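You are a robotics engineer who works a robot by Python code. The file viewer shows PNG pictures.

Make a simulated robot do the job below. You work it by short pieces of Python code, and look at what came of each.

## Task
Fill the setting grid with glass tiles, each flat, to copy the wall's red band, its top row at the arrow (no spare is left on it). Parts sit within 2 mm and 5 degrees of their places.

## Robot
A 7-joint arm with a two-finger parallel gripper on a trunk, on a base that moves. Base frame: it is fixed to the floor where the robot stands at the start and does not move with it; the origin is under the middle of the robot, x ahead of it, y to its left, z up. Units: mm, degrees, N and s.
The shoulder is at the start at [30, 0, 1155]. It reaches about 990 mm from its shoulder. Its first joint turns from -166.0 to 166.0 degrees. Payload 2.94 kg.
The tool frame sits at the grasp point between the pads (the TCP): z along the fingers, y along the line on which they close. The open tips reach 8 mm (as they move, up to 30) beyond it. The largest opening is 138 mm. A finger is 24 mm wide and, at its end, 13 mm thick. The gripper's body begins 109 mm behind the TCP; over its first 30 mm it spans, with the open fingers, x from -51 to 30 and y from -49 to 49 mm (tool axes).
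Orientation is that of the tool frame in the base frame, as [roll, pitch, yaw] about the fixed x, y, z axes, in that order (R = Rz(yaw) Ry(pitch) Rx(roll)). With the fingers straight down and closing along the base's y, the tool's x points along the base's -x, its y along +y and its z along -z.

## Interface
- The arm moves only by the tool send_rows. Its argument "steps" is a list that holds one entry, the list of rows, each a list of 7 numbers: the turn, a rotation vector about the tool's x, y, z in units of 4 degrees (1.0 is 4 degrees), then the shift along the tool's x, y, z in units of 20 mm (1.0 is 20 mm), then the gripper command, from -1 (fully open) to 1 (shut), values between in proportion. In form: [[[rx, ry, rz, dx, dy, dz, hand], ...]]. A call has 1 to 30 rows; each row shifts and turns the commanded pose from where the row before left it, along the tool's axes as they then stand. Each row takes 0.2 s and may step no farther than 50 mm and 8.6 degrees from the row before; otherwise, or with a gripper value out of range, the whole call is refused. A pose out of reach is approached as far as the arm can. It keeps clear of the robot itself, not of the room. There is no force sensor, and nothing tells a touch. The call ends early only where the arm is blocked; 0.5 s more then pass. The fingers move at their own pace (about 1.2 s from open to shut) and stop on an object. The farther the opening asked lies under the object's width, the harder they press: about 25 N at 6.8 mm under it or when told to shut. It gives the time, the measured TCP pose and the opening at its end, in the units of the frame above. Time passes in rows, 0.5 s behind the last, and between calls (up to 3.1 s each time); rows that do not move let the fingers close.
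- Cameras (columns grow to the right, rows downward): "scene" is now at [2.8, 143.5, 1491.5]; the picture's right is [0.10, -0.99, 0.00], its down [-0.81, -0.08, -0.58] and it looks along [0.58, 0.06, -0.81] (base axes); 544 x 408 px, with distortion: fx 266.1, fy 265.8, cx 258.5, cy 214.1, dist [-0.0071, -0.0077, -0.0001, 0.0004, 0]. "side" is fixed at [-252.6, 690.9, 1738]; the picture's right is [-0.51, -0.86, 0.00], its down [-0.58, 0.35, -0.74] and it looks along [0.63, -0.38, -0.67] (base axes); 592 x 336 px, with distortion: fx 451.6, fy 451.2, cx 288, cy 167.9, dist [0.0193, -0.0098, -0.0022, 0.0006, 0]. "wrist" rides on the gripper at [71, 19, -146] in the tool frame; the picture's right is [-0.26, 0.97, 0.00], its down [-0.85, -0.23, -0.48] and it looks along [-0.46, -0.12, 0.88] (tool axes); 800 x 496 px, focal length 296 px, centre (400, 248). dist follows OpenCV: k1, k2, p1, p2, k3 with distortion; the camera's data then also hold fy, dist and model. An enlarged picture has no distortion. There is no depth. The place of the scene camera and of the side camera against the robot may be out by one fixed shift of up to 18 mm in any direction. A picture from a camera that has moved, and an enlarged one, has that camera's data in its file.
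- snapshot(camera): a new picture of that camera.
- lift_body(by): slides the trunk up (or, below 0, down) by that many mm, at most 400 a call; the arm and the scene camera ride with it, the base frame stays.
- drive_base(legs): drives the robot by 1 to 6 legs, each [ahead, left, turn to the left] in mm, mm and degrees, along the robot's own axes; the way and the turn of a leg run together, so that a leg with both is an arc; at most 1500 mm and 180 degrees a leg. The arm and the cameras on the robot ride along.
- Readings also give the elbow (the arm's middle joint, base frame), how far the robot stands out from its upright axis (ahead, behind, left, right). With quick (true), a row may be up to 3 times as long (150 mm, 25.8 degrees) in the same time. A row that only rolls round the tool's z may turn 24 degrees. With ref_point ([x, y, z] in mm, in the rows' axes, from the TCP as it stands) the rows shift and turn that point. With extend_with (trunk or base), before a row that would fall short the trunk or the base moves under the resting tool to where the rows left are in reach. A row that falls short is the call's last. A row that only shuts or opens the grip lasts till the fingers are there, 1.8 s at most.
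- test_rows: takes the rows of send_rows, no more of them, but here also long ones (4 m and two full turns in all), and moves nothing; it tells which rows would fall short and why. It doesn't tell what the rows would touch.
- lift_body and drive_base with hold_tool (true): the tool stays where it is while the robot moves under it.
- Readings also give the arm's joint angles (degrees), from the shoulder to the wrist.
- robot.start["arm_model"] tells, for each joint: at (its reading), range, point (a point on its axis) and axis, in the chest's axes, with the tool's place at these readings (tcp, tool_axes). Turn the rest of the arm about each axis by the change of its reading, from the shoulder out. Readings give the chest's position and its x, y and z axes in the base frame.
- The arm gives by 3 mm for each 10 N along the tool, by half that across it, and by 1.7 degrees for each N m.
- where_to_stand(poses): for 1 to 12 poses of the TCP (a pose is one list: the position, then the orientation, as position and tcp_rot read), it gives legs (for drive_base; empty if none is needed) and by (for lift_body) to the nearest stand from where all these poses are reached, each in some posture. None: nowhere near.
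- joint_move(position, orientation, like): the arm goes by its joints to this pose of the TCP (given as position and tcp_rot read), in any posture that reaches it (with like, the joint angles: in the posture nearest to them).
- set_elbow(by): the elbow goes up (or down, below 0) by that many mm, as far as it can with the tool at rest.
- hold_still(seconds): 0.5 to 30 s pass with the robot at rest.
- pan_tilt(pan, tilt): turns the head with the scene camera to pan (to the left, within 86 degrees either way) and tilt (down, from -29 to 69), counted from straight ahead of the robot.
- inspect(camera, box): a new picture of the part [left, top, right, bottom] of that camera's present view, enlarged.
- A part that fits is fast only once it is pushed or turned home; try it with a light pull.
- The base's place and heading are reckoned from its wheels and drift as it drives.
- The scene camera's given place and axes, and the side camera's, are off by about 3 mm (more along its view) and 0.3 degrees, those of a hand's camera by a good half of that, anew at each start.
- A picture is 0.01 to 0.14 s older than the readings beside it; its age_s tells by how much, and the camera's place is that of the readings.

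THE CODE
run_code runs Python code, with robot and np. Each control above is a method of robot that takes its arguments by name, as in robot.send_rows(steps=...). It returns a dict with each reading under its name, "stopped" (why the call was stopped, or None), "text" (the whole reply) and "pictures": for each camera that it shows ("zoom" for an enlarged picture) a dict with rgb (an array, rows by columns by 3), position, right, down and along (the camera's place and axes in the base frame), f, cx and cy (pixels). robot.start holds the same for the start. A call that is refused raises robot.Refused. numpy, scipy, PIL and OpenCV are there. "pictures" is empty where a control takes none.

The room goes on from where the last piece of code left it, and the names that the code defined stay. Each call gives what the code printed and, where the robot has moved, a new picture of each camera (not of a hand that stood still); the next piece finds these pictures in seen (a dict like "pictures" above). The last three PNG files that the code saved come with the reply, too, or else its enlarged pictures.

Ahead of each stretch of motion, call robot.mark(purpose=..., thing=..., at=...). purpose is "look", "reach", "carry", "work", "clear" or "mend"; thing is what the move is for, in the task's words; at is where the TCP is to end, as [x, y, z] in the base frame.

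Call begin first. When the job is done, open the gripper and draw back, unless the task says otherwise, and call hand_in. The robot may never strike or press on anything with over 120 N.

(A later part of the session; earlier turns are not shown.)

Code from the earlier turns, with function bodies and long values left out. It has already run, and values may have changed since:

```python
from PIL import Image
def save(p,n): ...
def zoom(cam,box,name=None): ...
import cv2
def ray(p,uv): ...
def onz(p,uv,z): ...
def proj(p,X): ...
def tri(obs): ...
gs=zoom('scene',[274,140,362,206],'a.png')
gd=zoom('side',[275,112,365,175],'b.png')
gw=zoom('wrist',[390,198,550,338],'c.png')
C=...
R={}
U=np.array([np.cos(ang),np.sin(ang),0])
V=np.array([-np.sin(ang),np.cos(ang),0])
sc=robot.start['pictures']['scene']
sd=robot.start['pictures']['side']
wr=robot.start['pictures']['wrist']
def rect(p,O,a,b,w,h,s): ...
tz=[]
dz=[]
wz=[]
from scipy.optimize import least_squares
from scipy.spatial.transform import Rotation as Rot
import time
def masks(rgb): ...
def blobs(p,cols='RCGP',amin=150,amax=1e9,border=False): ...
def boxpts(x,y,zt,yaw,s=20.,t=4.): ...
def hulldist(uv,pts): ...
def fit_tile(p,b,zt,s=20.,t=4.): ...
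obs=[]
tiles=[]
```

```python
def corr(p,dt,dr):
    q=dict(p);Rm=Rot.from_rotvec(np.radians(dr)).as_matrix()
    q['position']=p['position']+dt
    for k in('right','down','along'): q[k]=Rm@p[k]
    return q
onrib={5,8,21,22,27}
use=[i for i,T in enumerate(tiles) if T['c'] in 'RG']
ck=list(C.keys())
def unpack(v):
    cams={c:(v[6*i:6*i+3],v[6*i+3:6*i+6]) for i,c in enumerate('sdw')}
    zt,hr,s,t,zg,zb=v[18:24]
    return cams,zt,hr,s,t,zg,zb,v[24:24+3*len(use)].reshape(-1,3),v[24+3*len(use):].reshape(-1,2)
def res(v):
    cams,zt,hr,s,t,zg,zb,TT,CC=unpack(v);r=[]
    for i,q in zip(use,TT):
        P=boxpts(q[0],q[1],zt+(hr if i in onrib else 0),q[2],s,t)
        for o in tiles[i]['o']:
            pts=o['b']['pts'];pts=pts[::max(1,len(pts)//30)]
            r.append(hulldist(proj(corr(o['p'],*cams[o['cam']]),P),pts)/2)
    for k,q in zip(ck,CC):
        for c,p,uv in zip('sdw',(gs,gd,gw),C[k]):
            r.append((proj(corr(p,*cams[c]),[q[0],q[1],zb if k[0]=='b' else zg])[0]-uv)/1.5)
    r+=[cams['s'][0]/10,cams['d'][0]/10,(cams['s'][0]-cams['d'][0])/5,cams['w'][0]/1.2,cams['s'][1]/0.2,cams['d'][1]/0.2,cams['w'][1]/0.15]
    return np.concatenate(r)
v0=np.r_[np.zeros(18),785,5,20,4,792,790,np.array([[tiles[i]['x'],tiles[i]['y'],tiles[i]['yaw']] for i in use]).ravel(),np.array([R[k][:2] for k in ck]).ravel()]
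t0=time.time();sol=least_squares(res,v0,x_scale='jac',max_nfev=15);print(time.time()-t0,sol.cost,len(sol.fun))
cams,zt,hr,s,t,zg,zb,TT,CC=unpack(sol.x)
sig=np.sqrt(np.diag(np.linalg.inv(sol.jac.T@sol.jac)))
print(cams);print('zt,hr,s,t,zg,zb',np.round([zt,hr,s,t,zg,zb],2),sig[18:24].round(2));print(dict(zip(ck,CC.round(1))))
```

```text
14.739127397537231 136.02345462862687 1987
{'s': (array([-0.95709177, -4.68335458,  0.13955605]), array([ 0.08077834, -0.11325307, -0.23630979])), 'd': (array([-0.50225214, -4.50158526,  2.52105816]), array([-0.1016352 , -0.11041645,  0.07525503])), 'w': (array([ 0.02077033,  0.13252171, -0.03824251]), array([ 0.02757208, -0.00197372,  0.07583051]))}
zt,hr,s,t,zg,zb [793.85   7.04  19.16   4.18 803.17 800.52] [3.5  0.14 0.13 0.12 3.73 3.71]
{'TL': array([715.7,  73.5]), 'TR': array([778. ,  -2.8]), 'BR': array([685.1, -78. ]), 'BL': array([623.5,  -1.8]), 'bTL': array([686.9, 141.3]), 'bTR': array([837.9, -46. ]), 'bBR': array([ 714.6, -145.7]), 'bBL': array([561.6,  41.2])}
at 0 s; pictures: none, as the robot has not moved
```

```python
ZT=zt
for i,T in enumerate(tiles):
    fs=[]
    for o in T['o']:
        z=ZT+(hr if i in onrib else 0)
        f=fit_tile(corr(o['p'],*cams[o['cam']]),o['b'],z,19.2,4.2 if T['c'] in 'RG' else 1.5)
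        fs.append(f)
    fs=np.array(fs);T['x'],T['y']=fs[:,:2].mean(0);T['yaw']=np.degrees(np.angle(np.exp(4j*np.radians(fs[:,2])).mean()))/4%90;T['rib']=i in onrib
    P=np.array([T['x'],T['y'],0]);print(i,T['c'],np.round([T['x'],T['y'],T['yaw']],1),fs[:,:2].std(0).round(1),'uv',(P@U).round(1),(P@V).round(1))
zall=zoom('scene',[112,140,298,285])
pc=corr(zall,*cams['s'])
u0,v0_=-190,860
O=U*u0+V*v0_+np.array([0,0,ZT+3])
im=rect(pc,O,U,-V,1200,1000,0.4).copy()
def mp(P): 
    P=np.array(P,float).reshape(-1,3);return np.c_[(P@U-u0)/0.4,(v0_-P@V)/0.4]
for i,T in enumerate(tiles):
    q=mp(boxpts(T['x'],T['y'],0,T['yaw'])[:4]).astype(np.int32);cv2.polylines(im,[q],True,(0,255,255),1);cv2.putText(im,str(i),tuple(int(a) for a in q.mean(0)+[-10,6]),0,0.6,(0,0,255),2)
Image.fromarray(im).save('a.png')
```

```text
0 R [275.8 412.   51.9] [0.  0.1] uv -146.6 473.6
1 R [350.3 447.   87.7] [0.1 0.2] uv -127.0 553.5
2 R [433.5 478.8   4. ] [0.1 0.1] uv -99.3 638.2
3 R [444.1 374.7  32.1] [0.1 0.1] uv -11.7 580.9
4 C [332.8 373.6   1.4] [0.  0.2] uv -80.9 493.8
5 P [326.2 424.   39.5] [0.2 0.2] uv -124.2 520.4
6 R [471.5 447.4  11.5] [0.1 0.1] uv -51.0 648.0
7 R [544.4 489.5  24.1] [0.1 0.1] uv -37.8 731.2
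8 R [546.2 409.1  38.9] [0.1 0.3] uv 25.8 681.9
9 R [556.1 561.   24.8] [0.2 0.1] uv -86.0 785.2
10 R [642.  474.4  86.3] [0.1 0.1] uv 35.4 797.5
11 C [471.1 569.1  51.2] [0.1 0.1] uv -145.8 724.3
12 C [604.2 402.1  87.3] [0.1 0.1] uv 67.7 722.6
13 C [614.8 508.8   7.3] [0.2 0. ] uv -8.5 798.0
14 R [613.1 360.9  79.4] [0.3 0.2] uv 105.4 703.7
15 R [742.6 351.5   3. ] [0.  0.2] uv 194.1 798.3
16 C [542.6 321.6  17.3] [0.1 0.2] uv 91.6 624.0
17 C [568.7 204.7  40.5] [0.2 0.2] uv 198.8 570.8
18 C [581.2 275.5  74. ] [0.1 0.3] uv 151.6 625.1
19 C [694.8 294.7   2.4] [0.1 0.2] uv 208.3 725.4
20 C [722.7 385.4  51. ] [0.  0.1] uv 155.3 804.2
21 G [624.9 310.   39.1] [0.1 0.1] uv 152.3 680.7
22 P [687.1 360.1  39.5] [0.3 0.4] uv 152.5 760.6
23 R [363.7 327.5  68.9] [0. 0.] uv -25.6 488.7
24 R [469.1 301.4  57.5] [0.  0.1] uv 61.0 554.2
25 R [522.3 261.4  65.9] [0.2 0.1] uv 125.6 570.4
26 C [465.3 215.5  20.5] [0.1 0.2] uv 125.3 497.2
27 G [430.6 295.3  38.9] [0.1 0.1] uv 41.4 520.5
at 0 s; pictures: a.png
```

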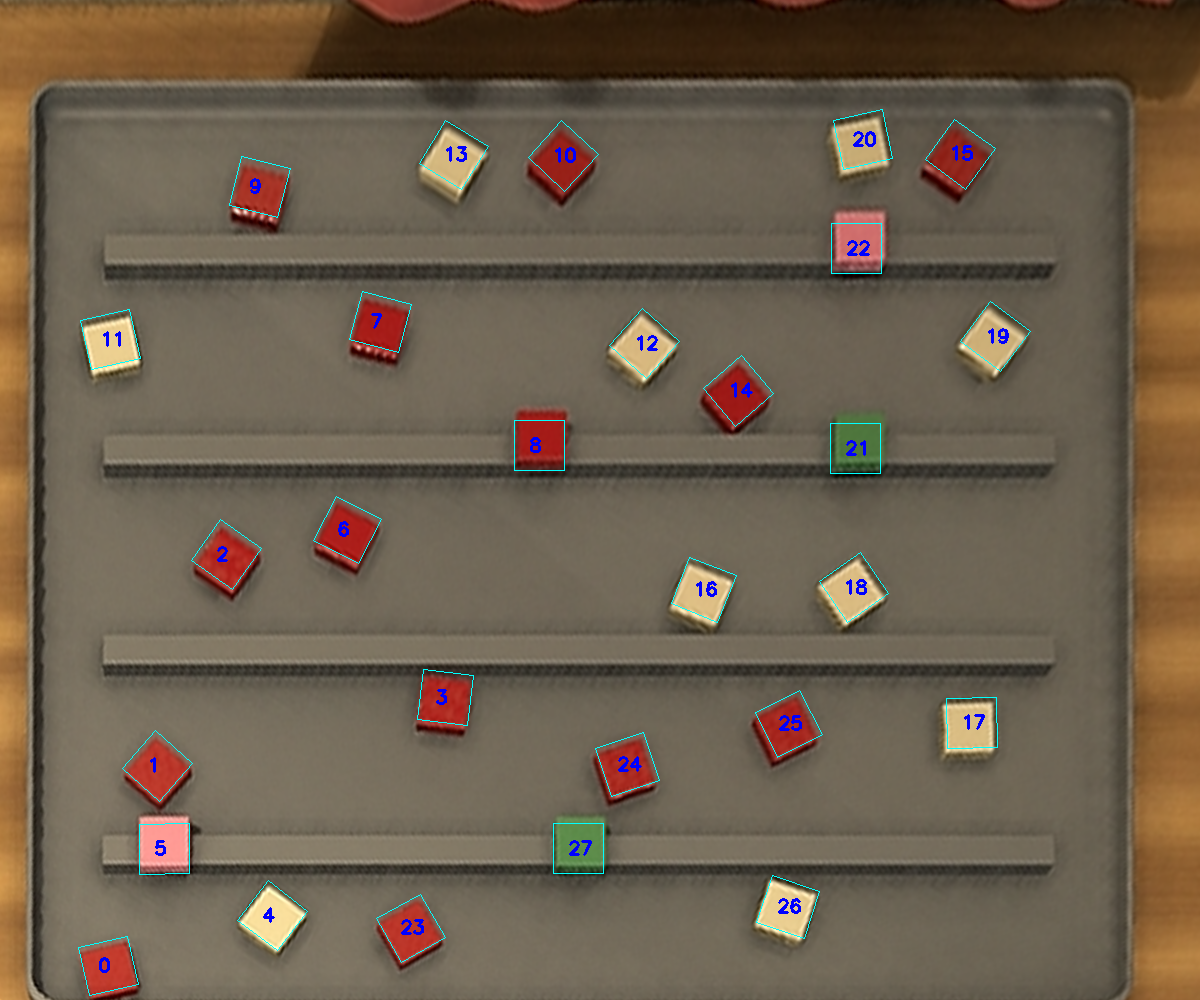

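```python
ta=zoom('scene',[30,30,280,200],'a.png')
tb=zoom('side',[50,20,270,240],'b.png')
```

```text
at 0 s; pictures: a.png, b.png
```

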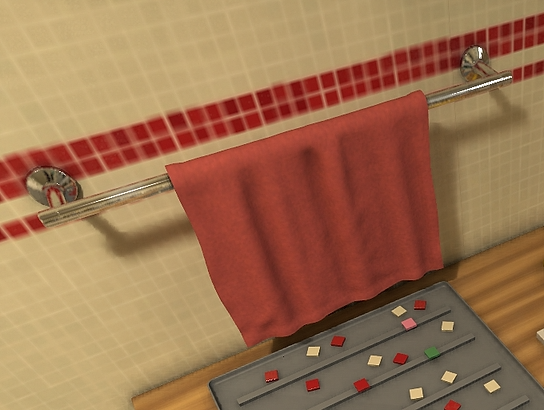

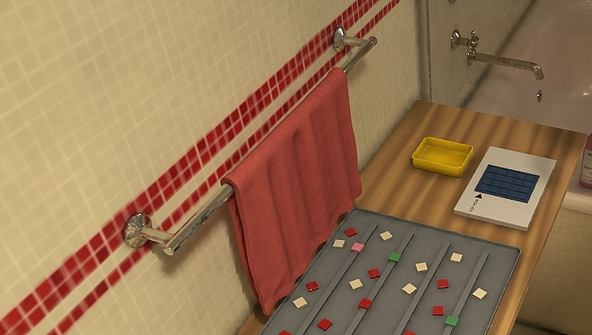

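```python
A=corr(ta,*cams['s']);B=corr(tb,*cams['d'])
for n,a,b in [('railL',(42,220),(168,250)),('railR',(510,76),(373,40)),('towel BL',(247,347),(268,315)),('towel BR',(443,267),(361,193)),('towel TL',(166,165),(221,181)),('towel TR',(421,90),(336,68)),('flangeL',(52,186),(137,229)),('bench back R',(132,398),(240,330))]:
    X,e=tri([(A,a),(B,b)]);print(n,'u %.0f v %.0f z %.0f'%(X@U,X@V,X[2]),np.round(e,1))
def uvp(x,y): return np.array([x*U[0]+y*U[1],x*V[0]+y*V[1]])
def rectpoly(c,d,a0,a1,b):
    n=np.array([-d[1],d[0]]);return np.array([c+d*a0+n*b,c+d*a1+n*b,c+d*a1-n*b,c+d*a0-n*b])
def pdist(P,Q):
    # signed separation (SAT lower bound)
    best=-1e9
    for A_,B_ in((P,Q),(Q,P)):
        e=np.roll(A_,-1,0)-A_;n=np.c_[e[:,1],-e[:,0]];n/=np.linalg.norm(n,axis=1,keepdims=True);n*=np.sign(((A_-A_.mean(0))*n).sum(1))[:,None]
        best=max(best,((B_@n.T-(A_*n).sum(1)).min(0)).max())
    return best
def uvrect(u0,u1,v0,v1): return np.array([(U*a+V*b)[:2] for a,b in((u0,v0),(u1,v0),(u1,v1),(u0,v1))])
fixed={'rib%d'%k:uvrect(-148,229,v-5.2,v+5.2) for k,v in enumerate((520.5,600.6,680.7,760.7))}
fixed.update(rimL=uvrect(-185,-170,450,830),rimR=uvrect(252,265,450,830),rimF=uvrect(-185,265,445,461),rimB=uvrect(-185,265,820,835))
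def clearance(i,a,w=27,gone=(),off=0):
    T=tiles[i];d=np.array([np.cos(np.radians(a)),np.sin(np.radians(a))]);c=np.array([T['x'],T['y']])+off*np.array([-d[1],d[0]])
    F=[rectpoly(c,s*d,10,w/2+13,12) for s in(1,-1)]
    ob=dict(fixed) if not T['rib'] else {}
    for j,Q in enumerate(tiles):
        if j!=i and j not in gone: ob['t%d'%j]=boxpts(Q['x'],Q['y'],0,Q['yaw'])[:4,:2]
    return min((min(pdist(f,P) for f in F),k) for k,P in ob.items())
for i,T in enumerate(tiles):
    if T['c'] in 'RC':
        s_=''
        for a in (T['yaw']-90,T['yaw']):
            cl=clearance(i,a);bo=max((clearance(i,a,off=o)[0],o) for o in (-6,-4,4,6))
            s_+=' | axis %.0f (rel U %.0f): %.1f %s, off %.1f@%d'%(a,(a+51+90)%180-90,cl[0],cl[1],*bo)
        print(i,T['c'],s_)
```

```text
railL u -225 v 809 z 1120 [0. 0.]
railR u 389 v 811 z 1120 [0.9 0.9]
towel BL u -99 v 795 z 858 [0.1 0.1]
towel BR u 244 v 792 z 857 [0.2 0.2]
towel TL u -86 v 823 z 1129 [2.5 2.5]
towel TR u 247 v 813 z 1134 [1.1 1.1]
flangeL u -205 v 874 z 1119 [0.2 0.2]
bench back R u -234 v 713 z 967 [31.9 31.9]
0 R  | axis -38 (rel U 13): -5.1 rimL, off -6.0@4 | axis 52 (rel U -77): -15.9 rimF, off -14.6@-6
1 R  | axis -2 (rel U 49): -2.2 t5, off 3.8@6 | axis 88 (rel U -41): -3.0 t5, off 3.0@-6
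2 R  | axis -86 (rel U -35): 7.3 rib1, off 8.5@4 | axis 4 (rel U 55): 3.8 rib1, off 6.1@4
3 R  | axis -58 (rel U -7): -0.6 rib1, off 5.4@-6 | axis 32 (rel U 83): -13.2 rib1, off -12.5@-6
4 C  | axis -89 (rel U -38): -4.2 rib0, off 0.6@-6 | axis 1 (rel U 52): -6.8 rib0, off -3.1@-6
6 R  | axis -78 (rel U -27): 4.7 rib2, off 6.4@-4 | axis 12 (rel U 63): -1.5 rib2, off 1.3@-6
7 R  | axis -66 (rel U -15): 5.9 rib3, off 11.7@-6 | axis 24 (rel U 75): -4.4 rib3, off -2.8@-6
8 R  | axis -51 (rel U -0): 21.7 t12, off 26.2@-6 | axis 39 (rel U 90): 20.4 t12, off 24.4@6
9 R  | axis -65 (rel U -14): 1.2 rib3, off 7.0@6 | axis 25 (rel U 76): -9.3 rib3, off -7.8@6
10 R  | axis -4 (rel U 47): -5.1 rimB, off -1.1@-6 | axis 86 (rel U -43): -4.3 rimB, off -0.3@6
11 C  | axis -39 (rel U 12): -4.2 rimL, off -2.9@-6 | axis 51 (rel U -78): 2.8 rib3, off 3.0@4
12 C  | axis -3 (rel U 48): 5.2 rib3, off 6.2@-4 | axis 87 (rel U -42): 2.9 t14, off 2.9@6
13 C  | axis -83 (rel U -32): -2.1 rimB, off 2.9@-6 | axis 7 (rel U 58): -6.9 rimB, off -3.7@-6
14 R  | axis -11 (rel U 40): -8.6 rib2, off -4.0@6 | axis 79 (rel U -50): -10.2 rib2, off -6.3@-6
15 R  | axis -87 (rel U -36): -3.6 rimB, off -2.9@-4 | axis 3 (rel U 54): -6.8 rimB, off -3.3@-6
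16 C  | axis -73 (rel U -22): -2.7 rib1, off 2.9@6 | axis 17 (rel U 68): -10.8 rib1, off -8.6@6
17 C  | axis -50 (rel U 1): 12.0 rib1, off 18.0@-6 | axis 40 (rel U -89): -2.2 rib1, off -2.0@6
18 C  | axis -16 (rel U 35): -5.8 rib1, off -0.9@6 | axis 74 (rel U -55): -9.3 rib1, off -5.9@-6
19 C  | axis -88 (rel U -37): 4.6 rib3, off 9.3@-6 | axis 2 (rel U 53): 1.6 rib3, off 5.2@-6
20 C  | axis -39 (rel U 12): -1.7 t15, off -3.8@-4 | axis 51 (rel U -78): -12.7 rimB, off -11.4@6
23 R  | axis -21 (rel U 30): 3.0 rib0, off 0.7@-4 | axis 69 (rel U -60): -2.4 rib0, off -3.2@4
24 R  | axis -33 (rel U 18): 3.9 t27, off 9.6@6 | axis 57 (rel U -72): -0.5 rib0, off 1.4@-6
25 R  | axis -24 (rel U 27): 2.3 rib1, off 7.6@-6 | axis 66 (rel U -63): -4.1 rib1, off -1.4@6
26 C  | axis -69 (rel U -18): -1.7 rib0, off 4.0@-6 | axis 21 (rel U 72): -10.9 rib0, off -9.0@-6
at 0 s; pictures: none, as the robot has not moved
```

```python
A=corr(sc,*cams['s']);B=corr(sd,*cams['d'])
def UVZ(X): X=np.array(X).ravel();return np.round([X@U,X@V,X[2]],0)
print('bucket rim', tri([(A,(314,224)),(wr,(421,205))]))
for n,uv in [('bucket base front',(288,262)),('scale corner',(190,338)),('scale c2',(135,370)),('tub foot',(320,231)),('tub foot2',(385,302))]:
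    X=onz(A,uv,0)[0];print(n,X.round(0),UVZ(X))
for n,uv in [('bench FL',(128,313)),('bench FR',(390,164)),('bench BL',(88,205)),('bench BR',(315,111))]:
    X=onz(A,uv,783)[0];print(n,X.round(0),UVZ(X))
print('plate corner',tri([(A,(248,336)),(B,(418,249))]))
def Rtool(a,tilt=0):
    # a: azimuth (deg) of tool y; fingers down; tilt about tool y
    y=np.array([np.cos(np.radians(a)),np.sin(np.radians(a)),0]);z=np.array([0,0,-1.]);x=np.cross(y,z)
    return np.c_[x,y,z]@Rot.from_rotvec([0,np.radians(tilt),0]).as_matrix()
def eul(Rm): return Rot.from_matrix(Rm).as_euler('xyz',degrees=True).tolist()
print(Rtool(129).round(2),Rtool(90).round(2))
ps=[[755,0,820]+eul(Rtool(129)),[755,0,880]+eul(Rtool(129)),[471,569,815]+eul(Rtool(141)),[695,295,815]+eul(Rtool(92)),[544,490,815]+eul(Rtool(114))]
print(robot.where_to_stand(poses=ps)['text'])
zoom('side',[380,150,592,336],'a.png');zoom('scene',[180,200,420,408],'b.png');
```

```text
bucket rim (array([635.92927161, -46.84078993, 553.8614333 ]), [np.float64(16.270180477761425), np.float64(16.27018047776149)])
bucket base front [728.  30.   0.] [435. 585.   0.]
scale corner [247. 522.   0.] [-250.  521.    0.]
scale c2 [ 78. 754.   0.] [-537.  535.    0.]
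tub foot [ 972. -172.    0.] [746. 647.   0.]
tub foot2 [ 535. -517.    0.] [739.  90.   0.]
bench FL [161. 496. 783.] [-284.  437.  783.]
bench FR [ 792. -285.  783.] [720. 436. 783.]
bench BL [492. 767. 783.] [-287.  865.  783.]
bench BR [1111.  -11.  783.] [708. 857. 783.]
plate corner (array([  97.60396198,  167.49015404, 1003.73529892]), [np.float64(2.6950681673316144), np.float64(2.6950681673316472)])
[[-0.78 -0.63  0.  ]
 [-0.63  0.78  0.  ]
 [ 0.    0.   -1.  ]] [[-1.  0.  0.]
 [ 0.  1.  0.]
 [ 0.  0. -1.]]
legs: [[225.0, 75.0, 0.0]]
by: 0.0
at 0 s; pictures: scene, wrist, side, a.png, b.png
```

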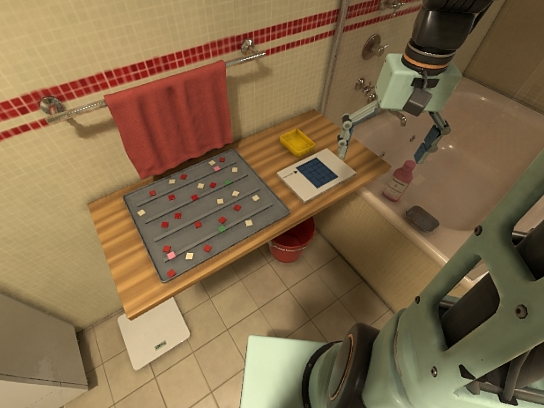

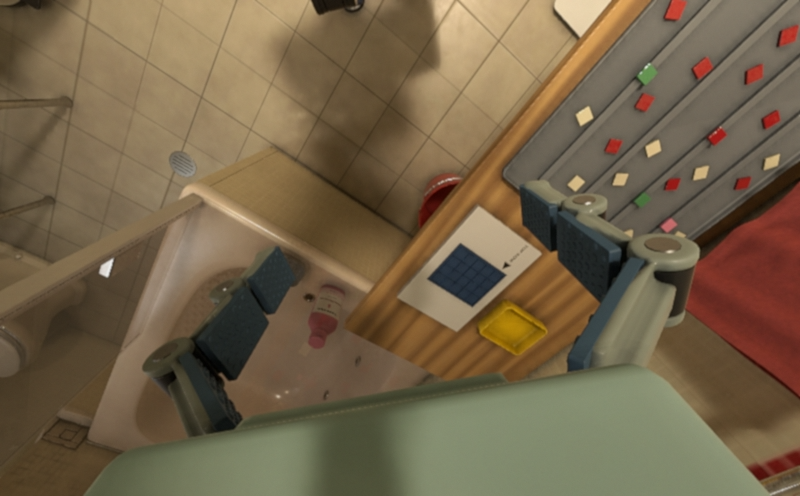

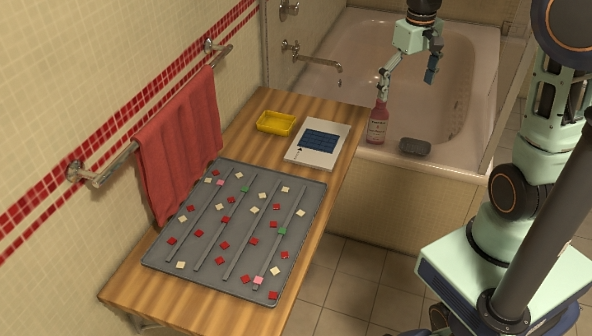

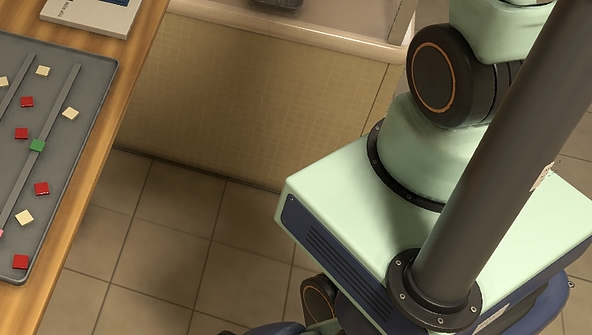

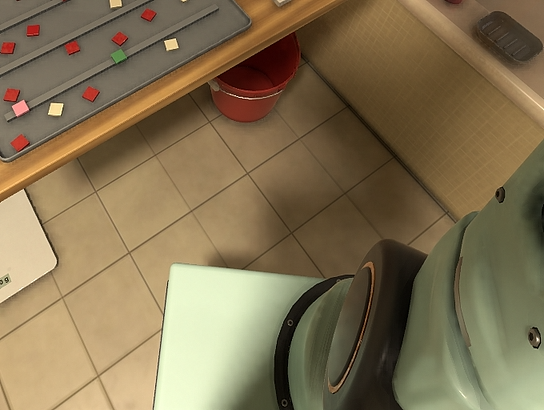

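```python
robot.mark(purpose='reach',thing='glass tiles on the tray',at=[613,-26,1136])
r=robot.drive_base(legs=[[185,35,0]])
print(r['text']);last=r
```

```text
time: 1.8
position: [613.0, -30.3, 1136.2]
tcp_rot: [-179.9, 0.0, 179.8]
opening: 138.2
joint angles: [19.9, 5.3, 11.8, 107.4, -1.2, 67.5, -7.7]
elbow: [279.2, 15.2, 1509.7]
trunk travel left (down, up): [-375.0, 79.0]
robot x, y, heading: [184.9, 32.6, -0.4]
stands out: [479.0, 283.0, 283.0, 283.0]
chest position: [184.4, 33.4, 1154.6]
chest axes: [[1.0, -0.0029, -0.0002], [0.0029, 1.0, -0.0001], [0.0002, 0.0001, 1.0]]
head pan, tilt: [5.8, 54.4]
at 2 s; pictures: scene, wrist, side
```

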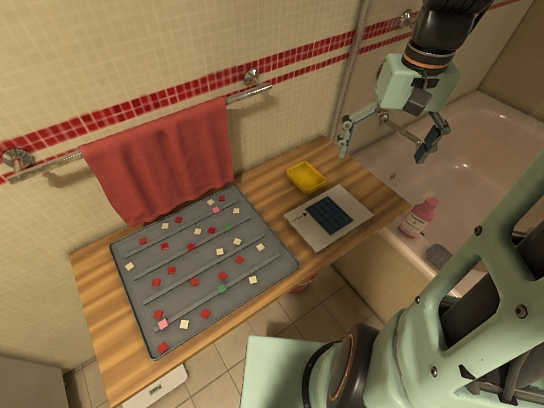

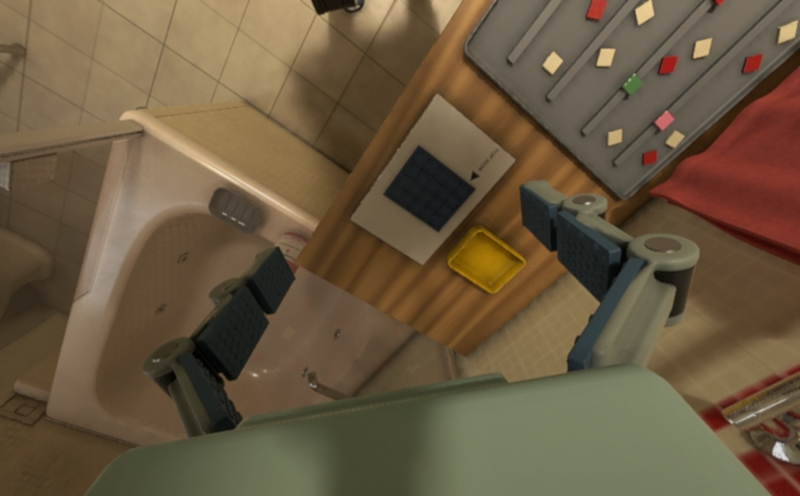

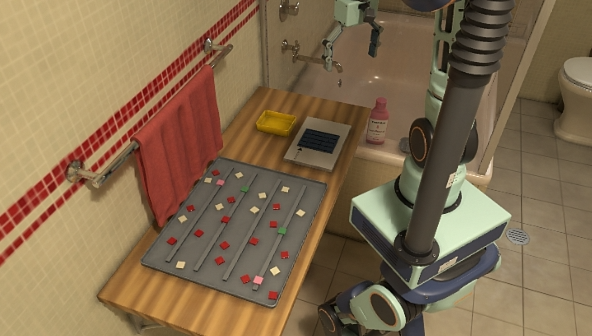

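```python
w1g=zoom('wrist',[345,90,520,270])
w1=[zoom('wrist',b) for b in ([530,0,680,93],[650,0,800,93],[590,90,740,183])]
s1g=zoom('scene',[282,182,374,252])
s1=[zoom('scene',b) for b in ([115,225,206,293],[140,290,231,358],[180,190,271,258],[190,235,281,303])]
def pose_of(r): return np.array(r['position'],float),Rot.from_euler('xyz',r['tcp_rot'],degrees=True).as_matrix()
class S: pass
S.p,S.R=pose_of(last);S.R=Rtool(89.83);S.g=-1.0
def gcmd(w): return float(np.clip(1-w/69.0,-1,1))
def bez(P,s):
    P=[np.array(p,float) for p in P]
    while len(P)>1: P=[a*(1-s)+b*s for a,b in zip(P[:-1],P[1:])]
    return P[0]
def path(p0,R0,ctrl,R1,vmax=44.,wmax=7.5,nmin=2,rs=(0.0,1.0)):
    P=[p0]+list(ctrl);ss=np.linspace(0,1,400);Q=np.array([bez(P,s) for s in ss]);L=np.r_[0,np.cumsum(np.linalg.norm(np.diff(Q,axis=0),axis=1))]
    rv=Rot.from_matrix(R0.T@R1).as_rotvec()
    for n in range(nmin,31):
        t=np.arange(n+1)/n;a=min(0.5,max(0.25,2.5/n))
        f=np.where(t<a,t*t/(2*a*(1-a)),np.where(t>1-a,1-(1-t)**2/(2*a*(1-a)),(t-a/2)/(1-a)))
        pts=np.c_[[np.interp(f*L[-1],L,Q[:,k]) for k in range(3)]].T if L[-1]>1e-9 else np.tile(p0,(n+1,1))
        fr=np.clip((f-rs[0])/(rs[1]-rs[0]),0,1)
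        if np.linalg.norm(np.diff(pts,axis=0),axis=1).max()<=vmax and np.degrees(np.linalg.norm(rv))*np.diff(fr).max()<=wmax: break
    return [(pts[k],R0@Rot.from_rotvec(rv*fr[k]).as_matrix()) for k in range(1,n+1)]
def torows(poses,gs_):
    p,Rm=S.p,S.R;rows=[]
    if np.isscalar(gs_): gs_=[gs_]*len(poses)
    for (q,Q),g in zip(poses,gs_):
        rows.append(list(np.degrees(Rot.from_matrix(Rm.T@Q).as_rotvec())/4)+list(Rm.T@(q-p)/20)+[g]);p,Rm=q,Q
    return [[float(x) for x in r] for r in rows]
LOG=[]
def send(poses,gs_,quiet=False):
    global last
    rows=torows(poses,gs_);r=robot.send_rows(steps=[rows]);last=r
    S.p,S.R=np.array(poses[-1][0]),poses[-1][1];S.g=rows[-1][-1]
    p,Rm=pose_of(r);e=p-S.p;er=np.degrees(Rot.from_matrix(Rm@S.R.T).as_rotvec())
    LOG.append(dict(cp=S.p.copy(),cR=S.R.copy(),p=p,R=Rm,op=r['opening'],j=r['joint angles'],chest=r['chest position']))
    if not quiet or r['stopped']: print('t',r['time'],'n',len(rows),'cmd',S.p.round(2),'err',e.round(2),er.round(2),'open',r['opening'],'stopped',r['stopped'])
    return r
T=tiles[8]
P=path(S.p,S.R,[[590,200,1020],[T['x'],T['y'],960],[T['x'],T['y'],868]],Rtool(129),rs=(0,0.85))
print(len(P));print(robot.test_rows(steps=[torows(P,gcmd(28))])['text'])
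```

```text
17
every row is in reach
at 2 s; pictures: scene, wrist, side, 050_zoom.png, 051_zoom.png, 052_zoom.png
```

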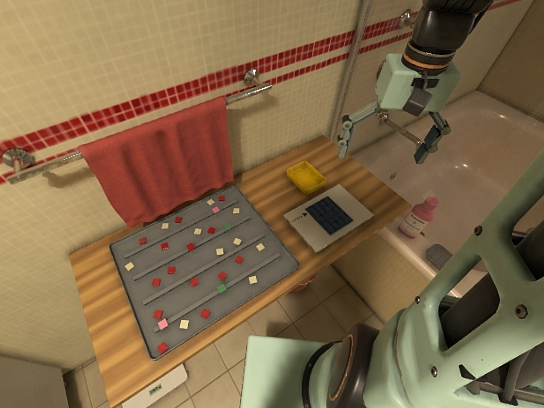

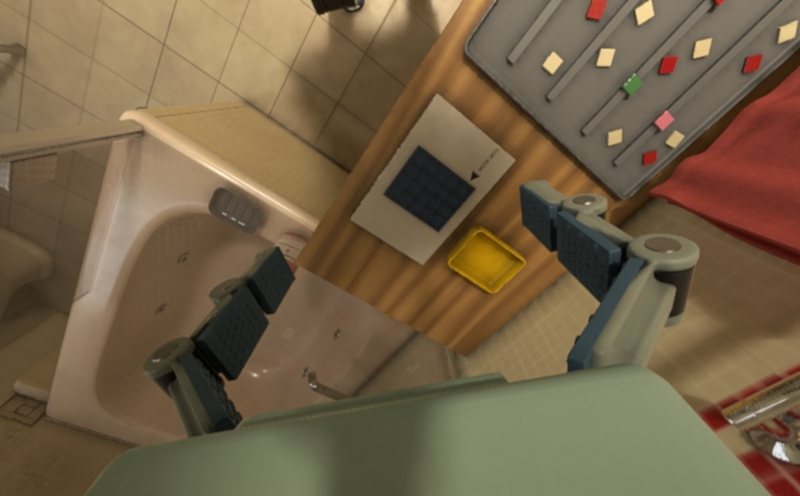

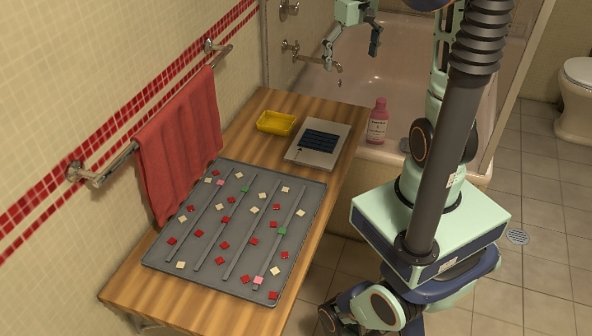

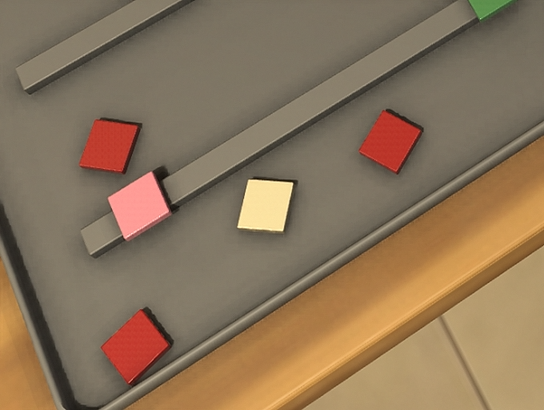

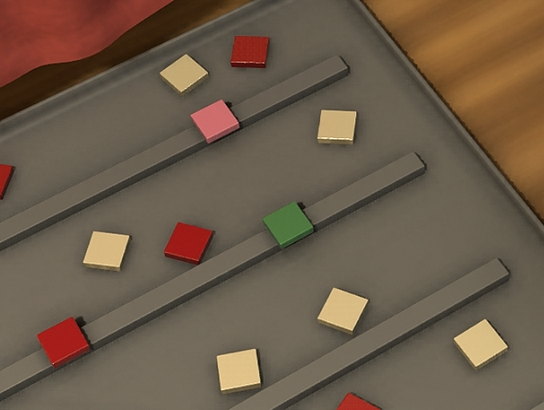

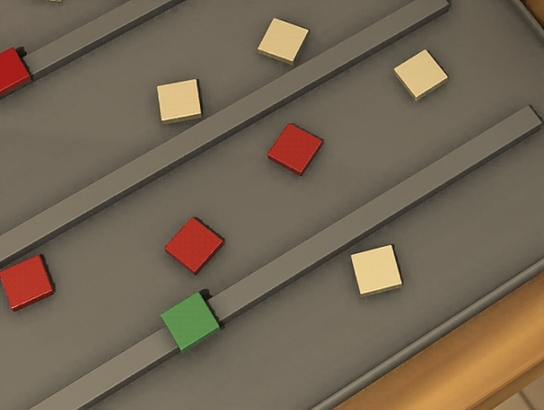

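```python
robot.mark(purpose='reach',thing='red glass tile',at=[T['x'],T['y'],868])
r=send(P,gcmd(28));print(r['text'])
```

```text
t 5.6 n 17 cmd [546.19 409.11 868.  ] err [ 0.71  0.99 -0.9 ] [-0.14  0.01 -0.1 ] open 28.2 stopped None
time: 5.6
position: [546.9, 410.1, 867.1]
tcp_rot: [-179.9, -0.1, -141.1]
opening: 28.2
joint angles: [-31.3, 44.6, 23.4, 101.4, -26.0, 39.7, 29.9]
elbow: [443.4, 186.1, 1390.3]
joints allow a turn about the tool's z of: [210.0, -230.0]
trunk travel left (down, up): [-375.0, 79.0]
robot x, y, heading: [183.9, 35.3, -0.3]
stands out: [413.0, 283.0, 434.0, 283.0]
chest position: [184.9, 33.4, 1154.9]
chest axes: [[1.0, -0.0029, 0.0], [0.0029, 1.0, 0.0], [0.0, 0.0, 1.0]]
head pan, tilt: [5.8, 54.4]
at 6 s; pictures: scene, wrist, side
```

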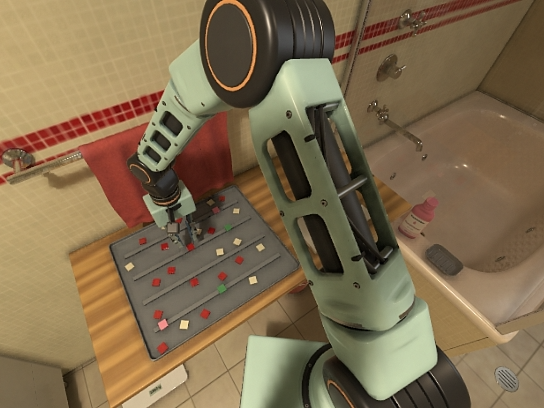

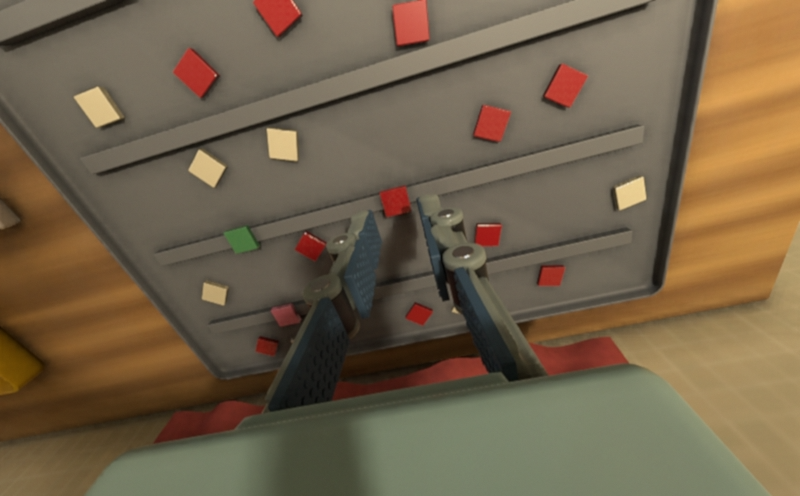

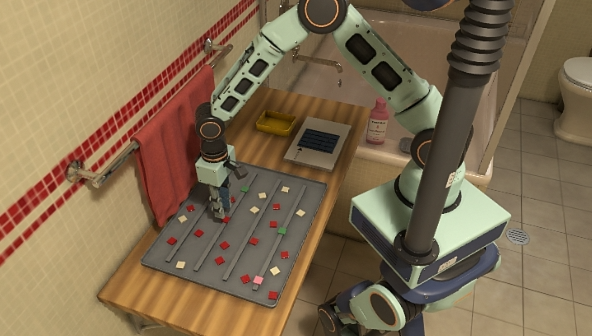

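```python
h1=zoom('wrist',[335,170,469,253],'a.png')
h1s=zoom('scene',[150,195,240,263],'b.png')
h1d=zoom('side',[170,178,269,234],'c.png')
w2=[zoom('wrist',b) for b in ([60,30,260,154],[170,110,370,234],[440,50,640,174],[460,170,660,294],[190,215,390,339],[240,0,440,124])]
w2full=seen['wrist']
print({a:b for a,b in h1.items() if a!='rgb'})
```

```text
{'position': array([ 480.4,  380.1, 1012.2]), 'right': array([-0.401 ,  0.9161, -0.0023]), 'down': array([0.8063, 0.3541, 0.4738]), 'along': array([ 0.4349,  0.1882, -0.8806]), 'f': 1769.3, 'cx': 388.1, 'cy': 465.9, 'age_s': 0.026}
at 6 s; pictures: a.png, b.png, c.png
```

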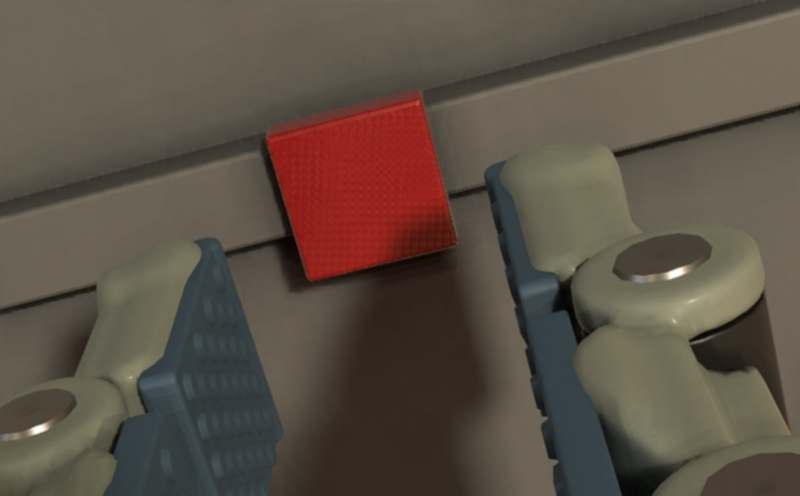

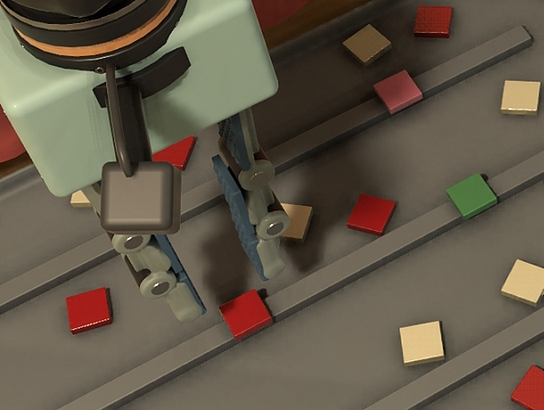

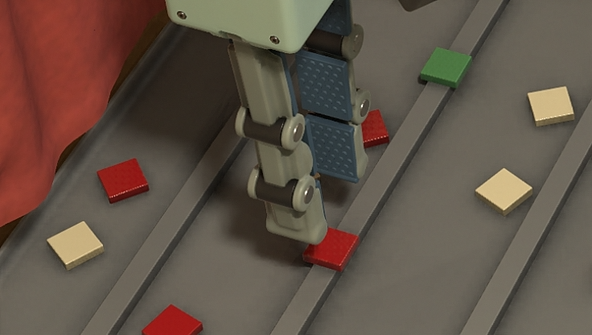

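```python
def collect(views,grp,cam,cols='RG',amin=500):
    out=[]
    for p in views:
        for b in blobs(p,cols,amin=amin,amax=60000):
            if b['sol']<0.95: continue
            X=onz(p,b['cen'],ZT)[0];d=[np.hypot(X[0]-T['x'],X[1]-T['y']) if T['c']==b['c'] else 1e9 for T in tiles];i=int(np.argmin(d))
            if d[i]>15: continue
            f=fit_tile(p,b,ZT+(7 if i in onrib else 0),19.3,4)
            if f[3]<1.6: out.append(dict(i=i,p=p,b=b,grp=grp,cam=cam,f=f))
    return out
OB=[dict(i=i,p=o['p'],b=o['b'],grp=0,cam=o['cam']) for i in use for o in tiles[i]['o']]
new=collect(w1,1,'w')+collect(s1,1,'s')+collect(w2+[h1],2,'w')
for o in new: print(o['grp'],o['cam'],o['i'],np.round(np.array(o['f'][:3])-[tiles[o['i']][k] for k in('x','y','yaw')],1),round(o['f'][3],2))
OB+=new
```

```text
1 w 14 [ 2.7 -0.6 -0.2] 1.11
1 w 14 [ 2.7 -0.6 -0.2] 1.12
1 w 10 [ 3.6 -0.4  0.2] 0.79
1 w 15 [ 3.4 -0.9 -0.2] 0.62
1 s 2 [-1.5  3.8 -0.1] 0.49
1 s 3 [-1.4  3.9 -0.6] 0.59
1 s 6 [-1.6  4.   0.4] 0.39
1 s 8 [-1.6  3.9  0.1] 0.7
1 s 7 [-1.9  3.9  0.2] 0.36
1 s 9 [-2.2  3.8  0.2] 0.43
1 s 0 [-1.6  3.3 -0. ] 0.52
1 s 1 [-1.3  3.6  0.4] 0.56
1 s 23 [-1.   3.6  0.5] 0.52
1 s 8 [-1.7  3.8  0.1] 0.7
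1 s 14 [-1.8  4.4 -0.3] 0.42
1 s 15 [-2.2  4.6  0.3] 0.33
1 s 21 [-1.7  4.1  0.1] 0.44
1 s 24 [-1.2  3.9  0.3] 0.44
1 s 25 [-1.2  4.2 -0.2] 0.36
1 s 27 [-1.2  3.9  0.4] 0.64
2 w 14 [ 4.8 -3.3 -0.6] 1.29
2 w 21 [ 5.2 -4.  -0.3] 1.35
2 w 8 [ 4.4 -2.3 -0.2] 1.49
at 6 s; pictures: none, as the robot has not moved
```

```python
def fit_tile_s(p,b,zt,t=4.):
    X=onz(p,b['cen'],zt-t/2)[0];best=None;pts=b['pts'][::max(1,len(b['pts'])//80)]
    for y0 in (0,30,60):
        r=least_squares(lambda v:hulldist(proj(p,boxpts(v[0],v[1],zt,v[2],v[3],t)),pts),[X[0],X[1],y0,20],loss='soft_l1')
        if best is None or r.cost<best.cost: best=r
    return best.x[0],best.x[1],best.x[2]%90,np.sqrt(np.mean(best.fun**2)),best.x[3]
new2=[]
for p in w2+[h1]:
    for b in blobs(p,'RG',amin=1500,amax=60000):
        if b['sol']<0.95: continue
        X=onz(p,b['cen'],ZT)[0];d=[np.hypot(X[0]-T['x'],X[1]-T['y']) if T['c']==b['c'] else 1e9 for T in tiles];i=int(np.argmin(d))
        if d[i]>15: continue
        f=fit_tile_s(p,b,ZT+(7 if i in onrib else 0));print(i,np.round(np.array(f[:3])-[tiles[i][k] for k in('x','y','yaw')],1),np.round(f[3:],2))
        if f[3]<1.6:new2.append(dict(i=i,p=p,b=b,grp=2,cam='w'))
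OB=[o for o in OB if o['grp']!=2]+new2
RT={0:Rtool(90),1:Rtool(89.83),2:Rtool(129)}
def camfix(o,v):
    g,c=o['grp'],o['cam'];p=o['p']
    if c=='w':
        q=corr(p,RT[g]@v[12:15]+v[27+6*g:30+6*g],RT[g]@v[15:18]+v[30+6*g:33+6*g])
    else:
        k=0 if c=='s' else 6;q=corr(p,v[k:k+3],v[k+3:k+6])
    if g==0:
        Rm=Rot.from_rotvec([0,0,np.radians(v[26])]).as_matrix();q=corr(q,Rm@q['position']-q['position']+[v[24],v[25],0],np.array([0,0,v[26]]))
    return q
for o in OB: o['sp']=o['b']['pts'][::max(1,len(o['b']['pts'])//24)]
NP=45
def res2(v):
    zt,hr,s,t=v[18:22];TT=v[NP:].reshape(-1,3);r=[];cache={}
    for o in OB:
        k=id(o['p'])
        if k not in cache: cache[k]=camfix(o,v)
        q=TT[use.index(o['i'])]
        r.append((hulldist(proj(cache[k],boxpts(q[0],q[1],zt+(hr if o['i'] in onrib else 0),q[2],s,t)),o['sp'])-v[22 if o['cam']=='w' else 23])/1.5)
    r+=[v[0:3]/10,v[6:9]/10,(v[0:3]-v[6:9])/4,v[3:6]/0.2,v[9:12]/0.2,v[12:15]/1.2,v[15:18]/0.12,v[22:24]/1,v[24:26]/3,v[26:27]/0.3]
    for g in range(3): r+=[v[27+6*g:30+6*g]/0.4,v[30+6*g:33+6*g]/0.08]
    return np.concatenate(r)
v0=np.zeros(NP);v0[18:22]=[ZT,7,19.5,4];v0[0:3]=cams['s'][0];v0[6:9]=cams['d'][0]
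v0=np.r_[v0,np.array([[tiles[i]['x'],tiles[i]['y'],tiles[i]['yaw']] for i in use]).ravel()]
t0=time.time();sol=least_squares(res2,v0,x_scale='jac',max_nfev=8);print(time.time()-t0,sol.cost,len(sol.fun))
v=sol.x;sig=np.sqrt(np.diag(np.linalg.inv(sol.jac.T@sol.jac)))
for n,a,b in [('s',0,6),('d',6,12),('w',12,18),('zt hr s t',18,22),('bias',22,24),('odo',24,27),('v0',27,33),('v1',33,39),('v2',39,45)]: print(n,v[a:b].round(2),sig[a:b].round(2))
VB=v.copy()
```

```text
25 [ 3.  -5.1 -1.1] [ 2.32 19.16]
6 [ 3.2 -1.1 -0.3] [ 1.81 19.45]
2 [ 2.7 -0.6 -0.7] [ 1.56 18.97]
9 [4.7 0.3 0.6] [ 1.86 18.9 ]
7 [ 4.2 -0.8 -0.2] [ 1.65 19.03]
14 [ 4.8 -3.3 -0.6] [ 0.43 19.85]
21 [ 5.2 -4.  -0. ] [ 0.68 19.8 ]
8 [ 4.4 -2.2 -0.6] [ 0.76 19.64]
20.077011823654175 263.97891726621833 2164
s [ 1.39 -4.46  0.42  0.13 -0.17 -0.31] [0.99 1.37 1.54 0.07 0.05 0.09]
d [ 4.7  -6.96  5.02 -0.03 -0.03  0.  ] [1.37 1.88 2.43 0.06 0.06 0.09]
w [-0.02  1.16  0.08 -0.08 -0.02 -0.02] [1.02 0.93 1.18 0.06 0.07 0.08]
zt hr s t [798.03   7.04  18.62   3.52] [1.35 0.1  0.1  0.1 ]
bias [1.44 0.88] [0.26 0.12]
odo [ 0.55  0.38 -0.09] [0.4  0.42 0.03]
v0 [ 0.26 -0.07  0.21  0.07 -0.07 -0.06] [0.36 0.35 0.37 0.05 0.06 0.05]
v1 [-0.11  0.13 -0.11  0.01  0.07  0.05] [0.37 0.35 0.38 0.05 0.06 0.06]
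v2 [-0.16 -0.04 -0.1  -0.03 -0.03  0.03] [0.38 0.39 0.38 0.07 0.07 0.06]
at 6 s; pictures: none, as the robot has not moved
```

```python
ims=[]
for p in w2[:4]:
    im=p['rgb'].copy()
    for b in blobs(p,'RGC',amin=1500,amax=60000):
        for q in b['pts'][::3]: im[int(np.clip(q[1],0,495)),int(np.clip(q[0],0,799))]=(0,255,255)
    ims.append(im)
Image.fromarray(np.vstack([np.hstack(ims[:2]),np.hstack(ims[2:])])).save('a.png')
```

```text
at 6 s; pictures: a.png
```

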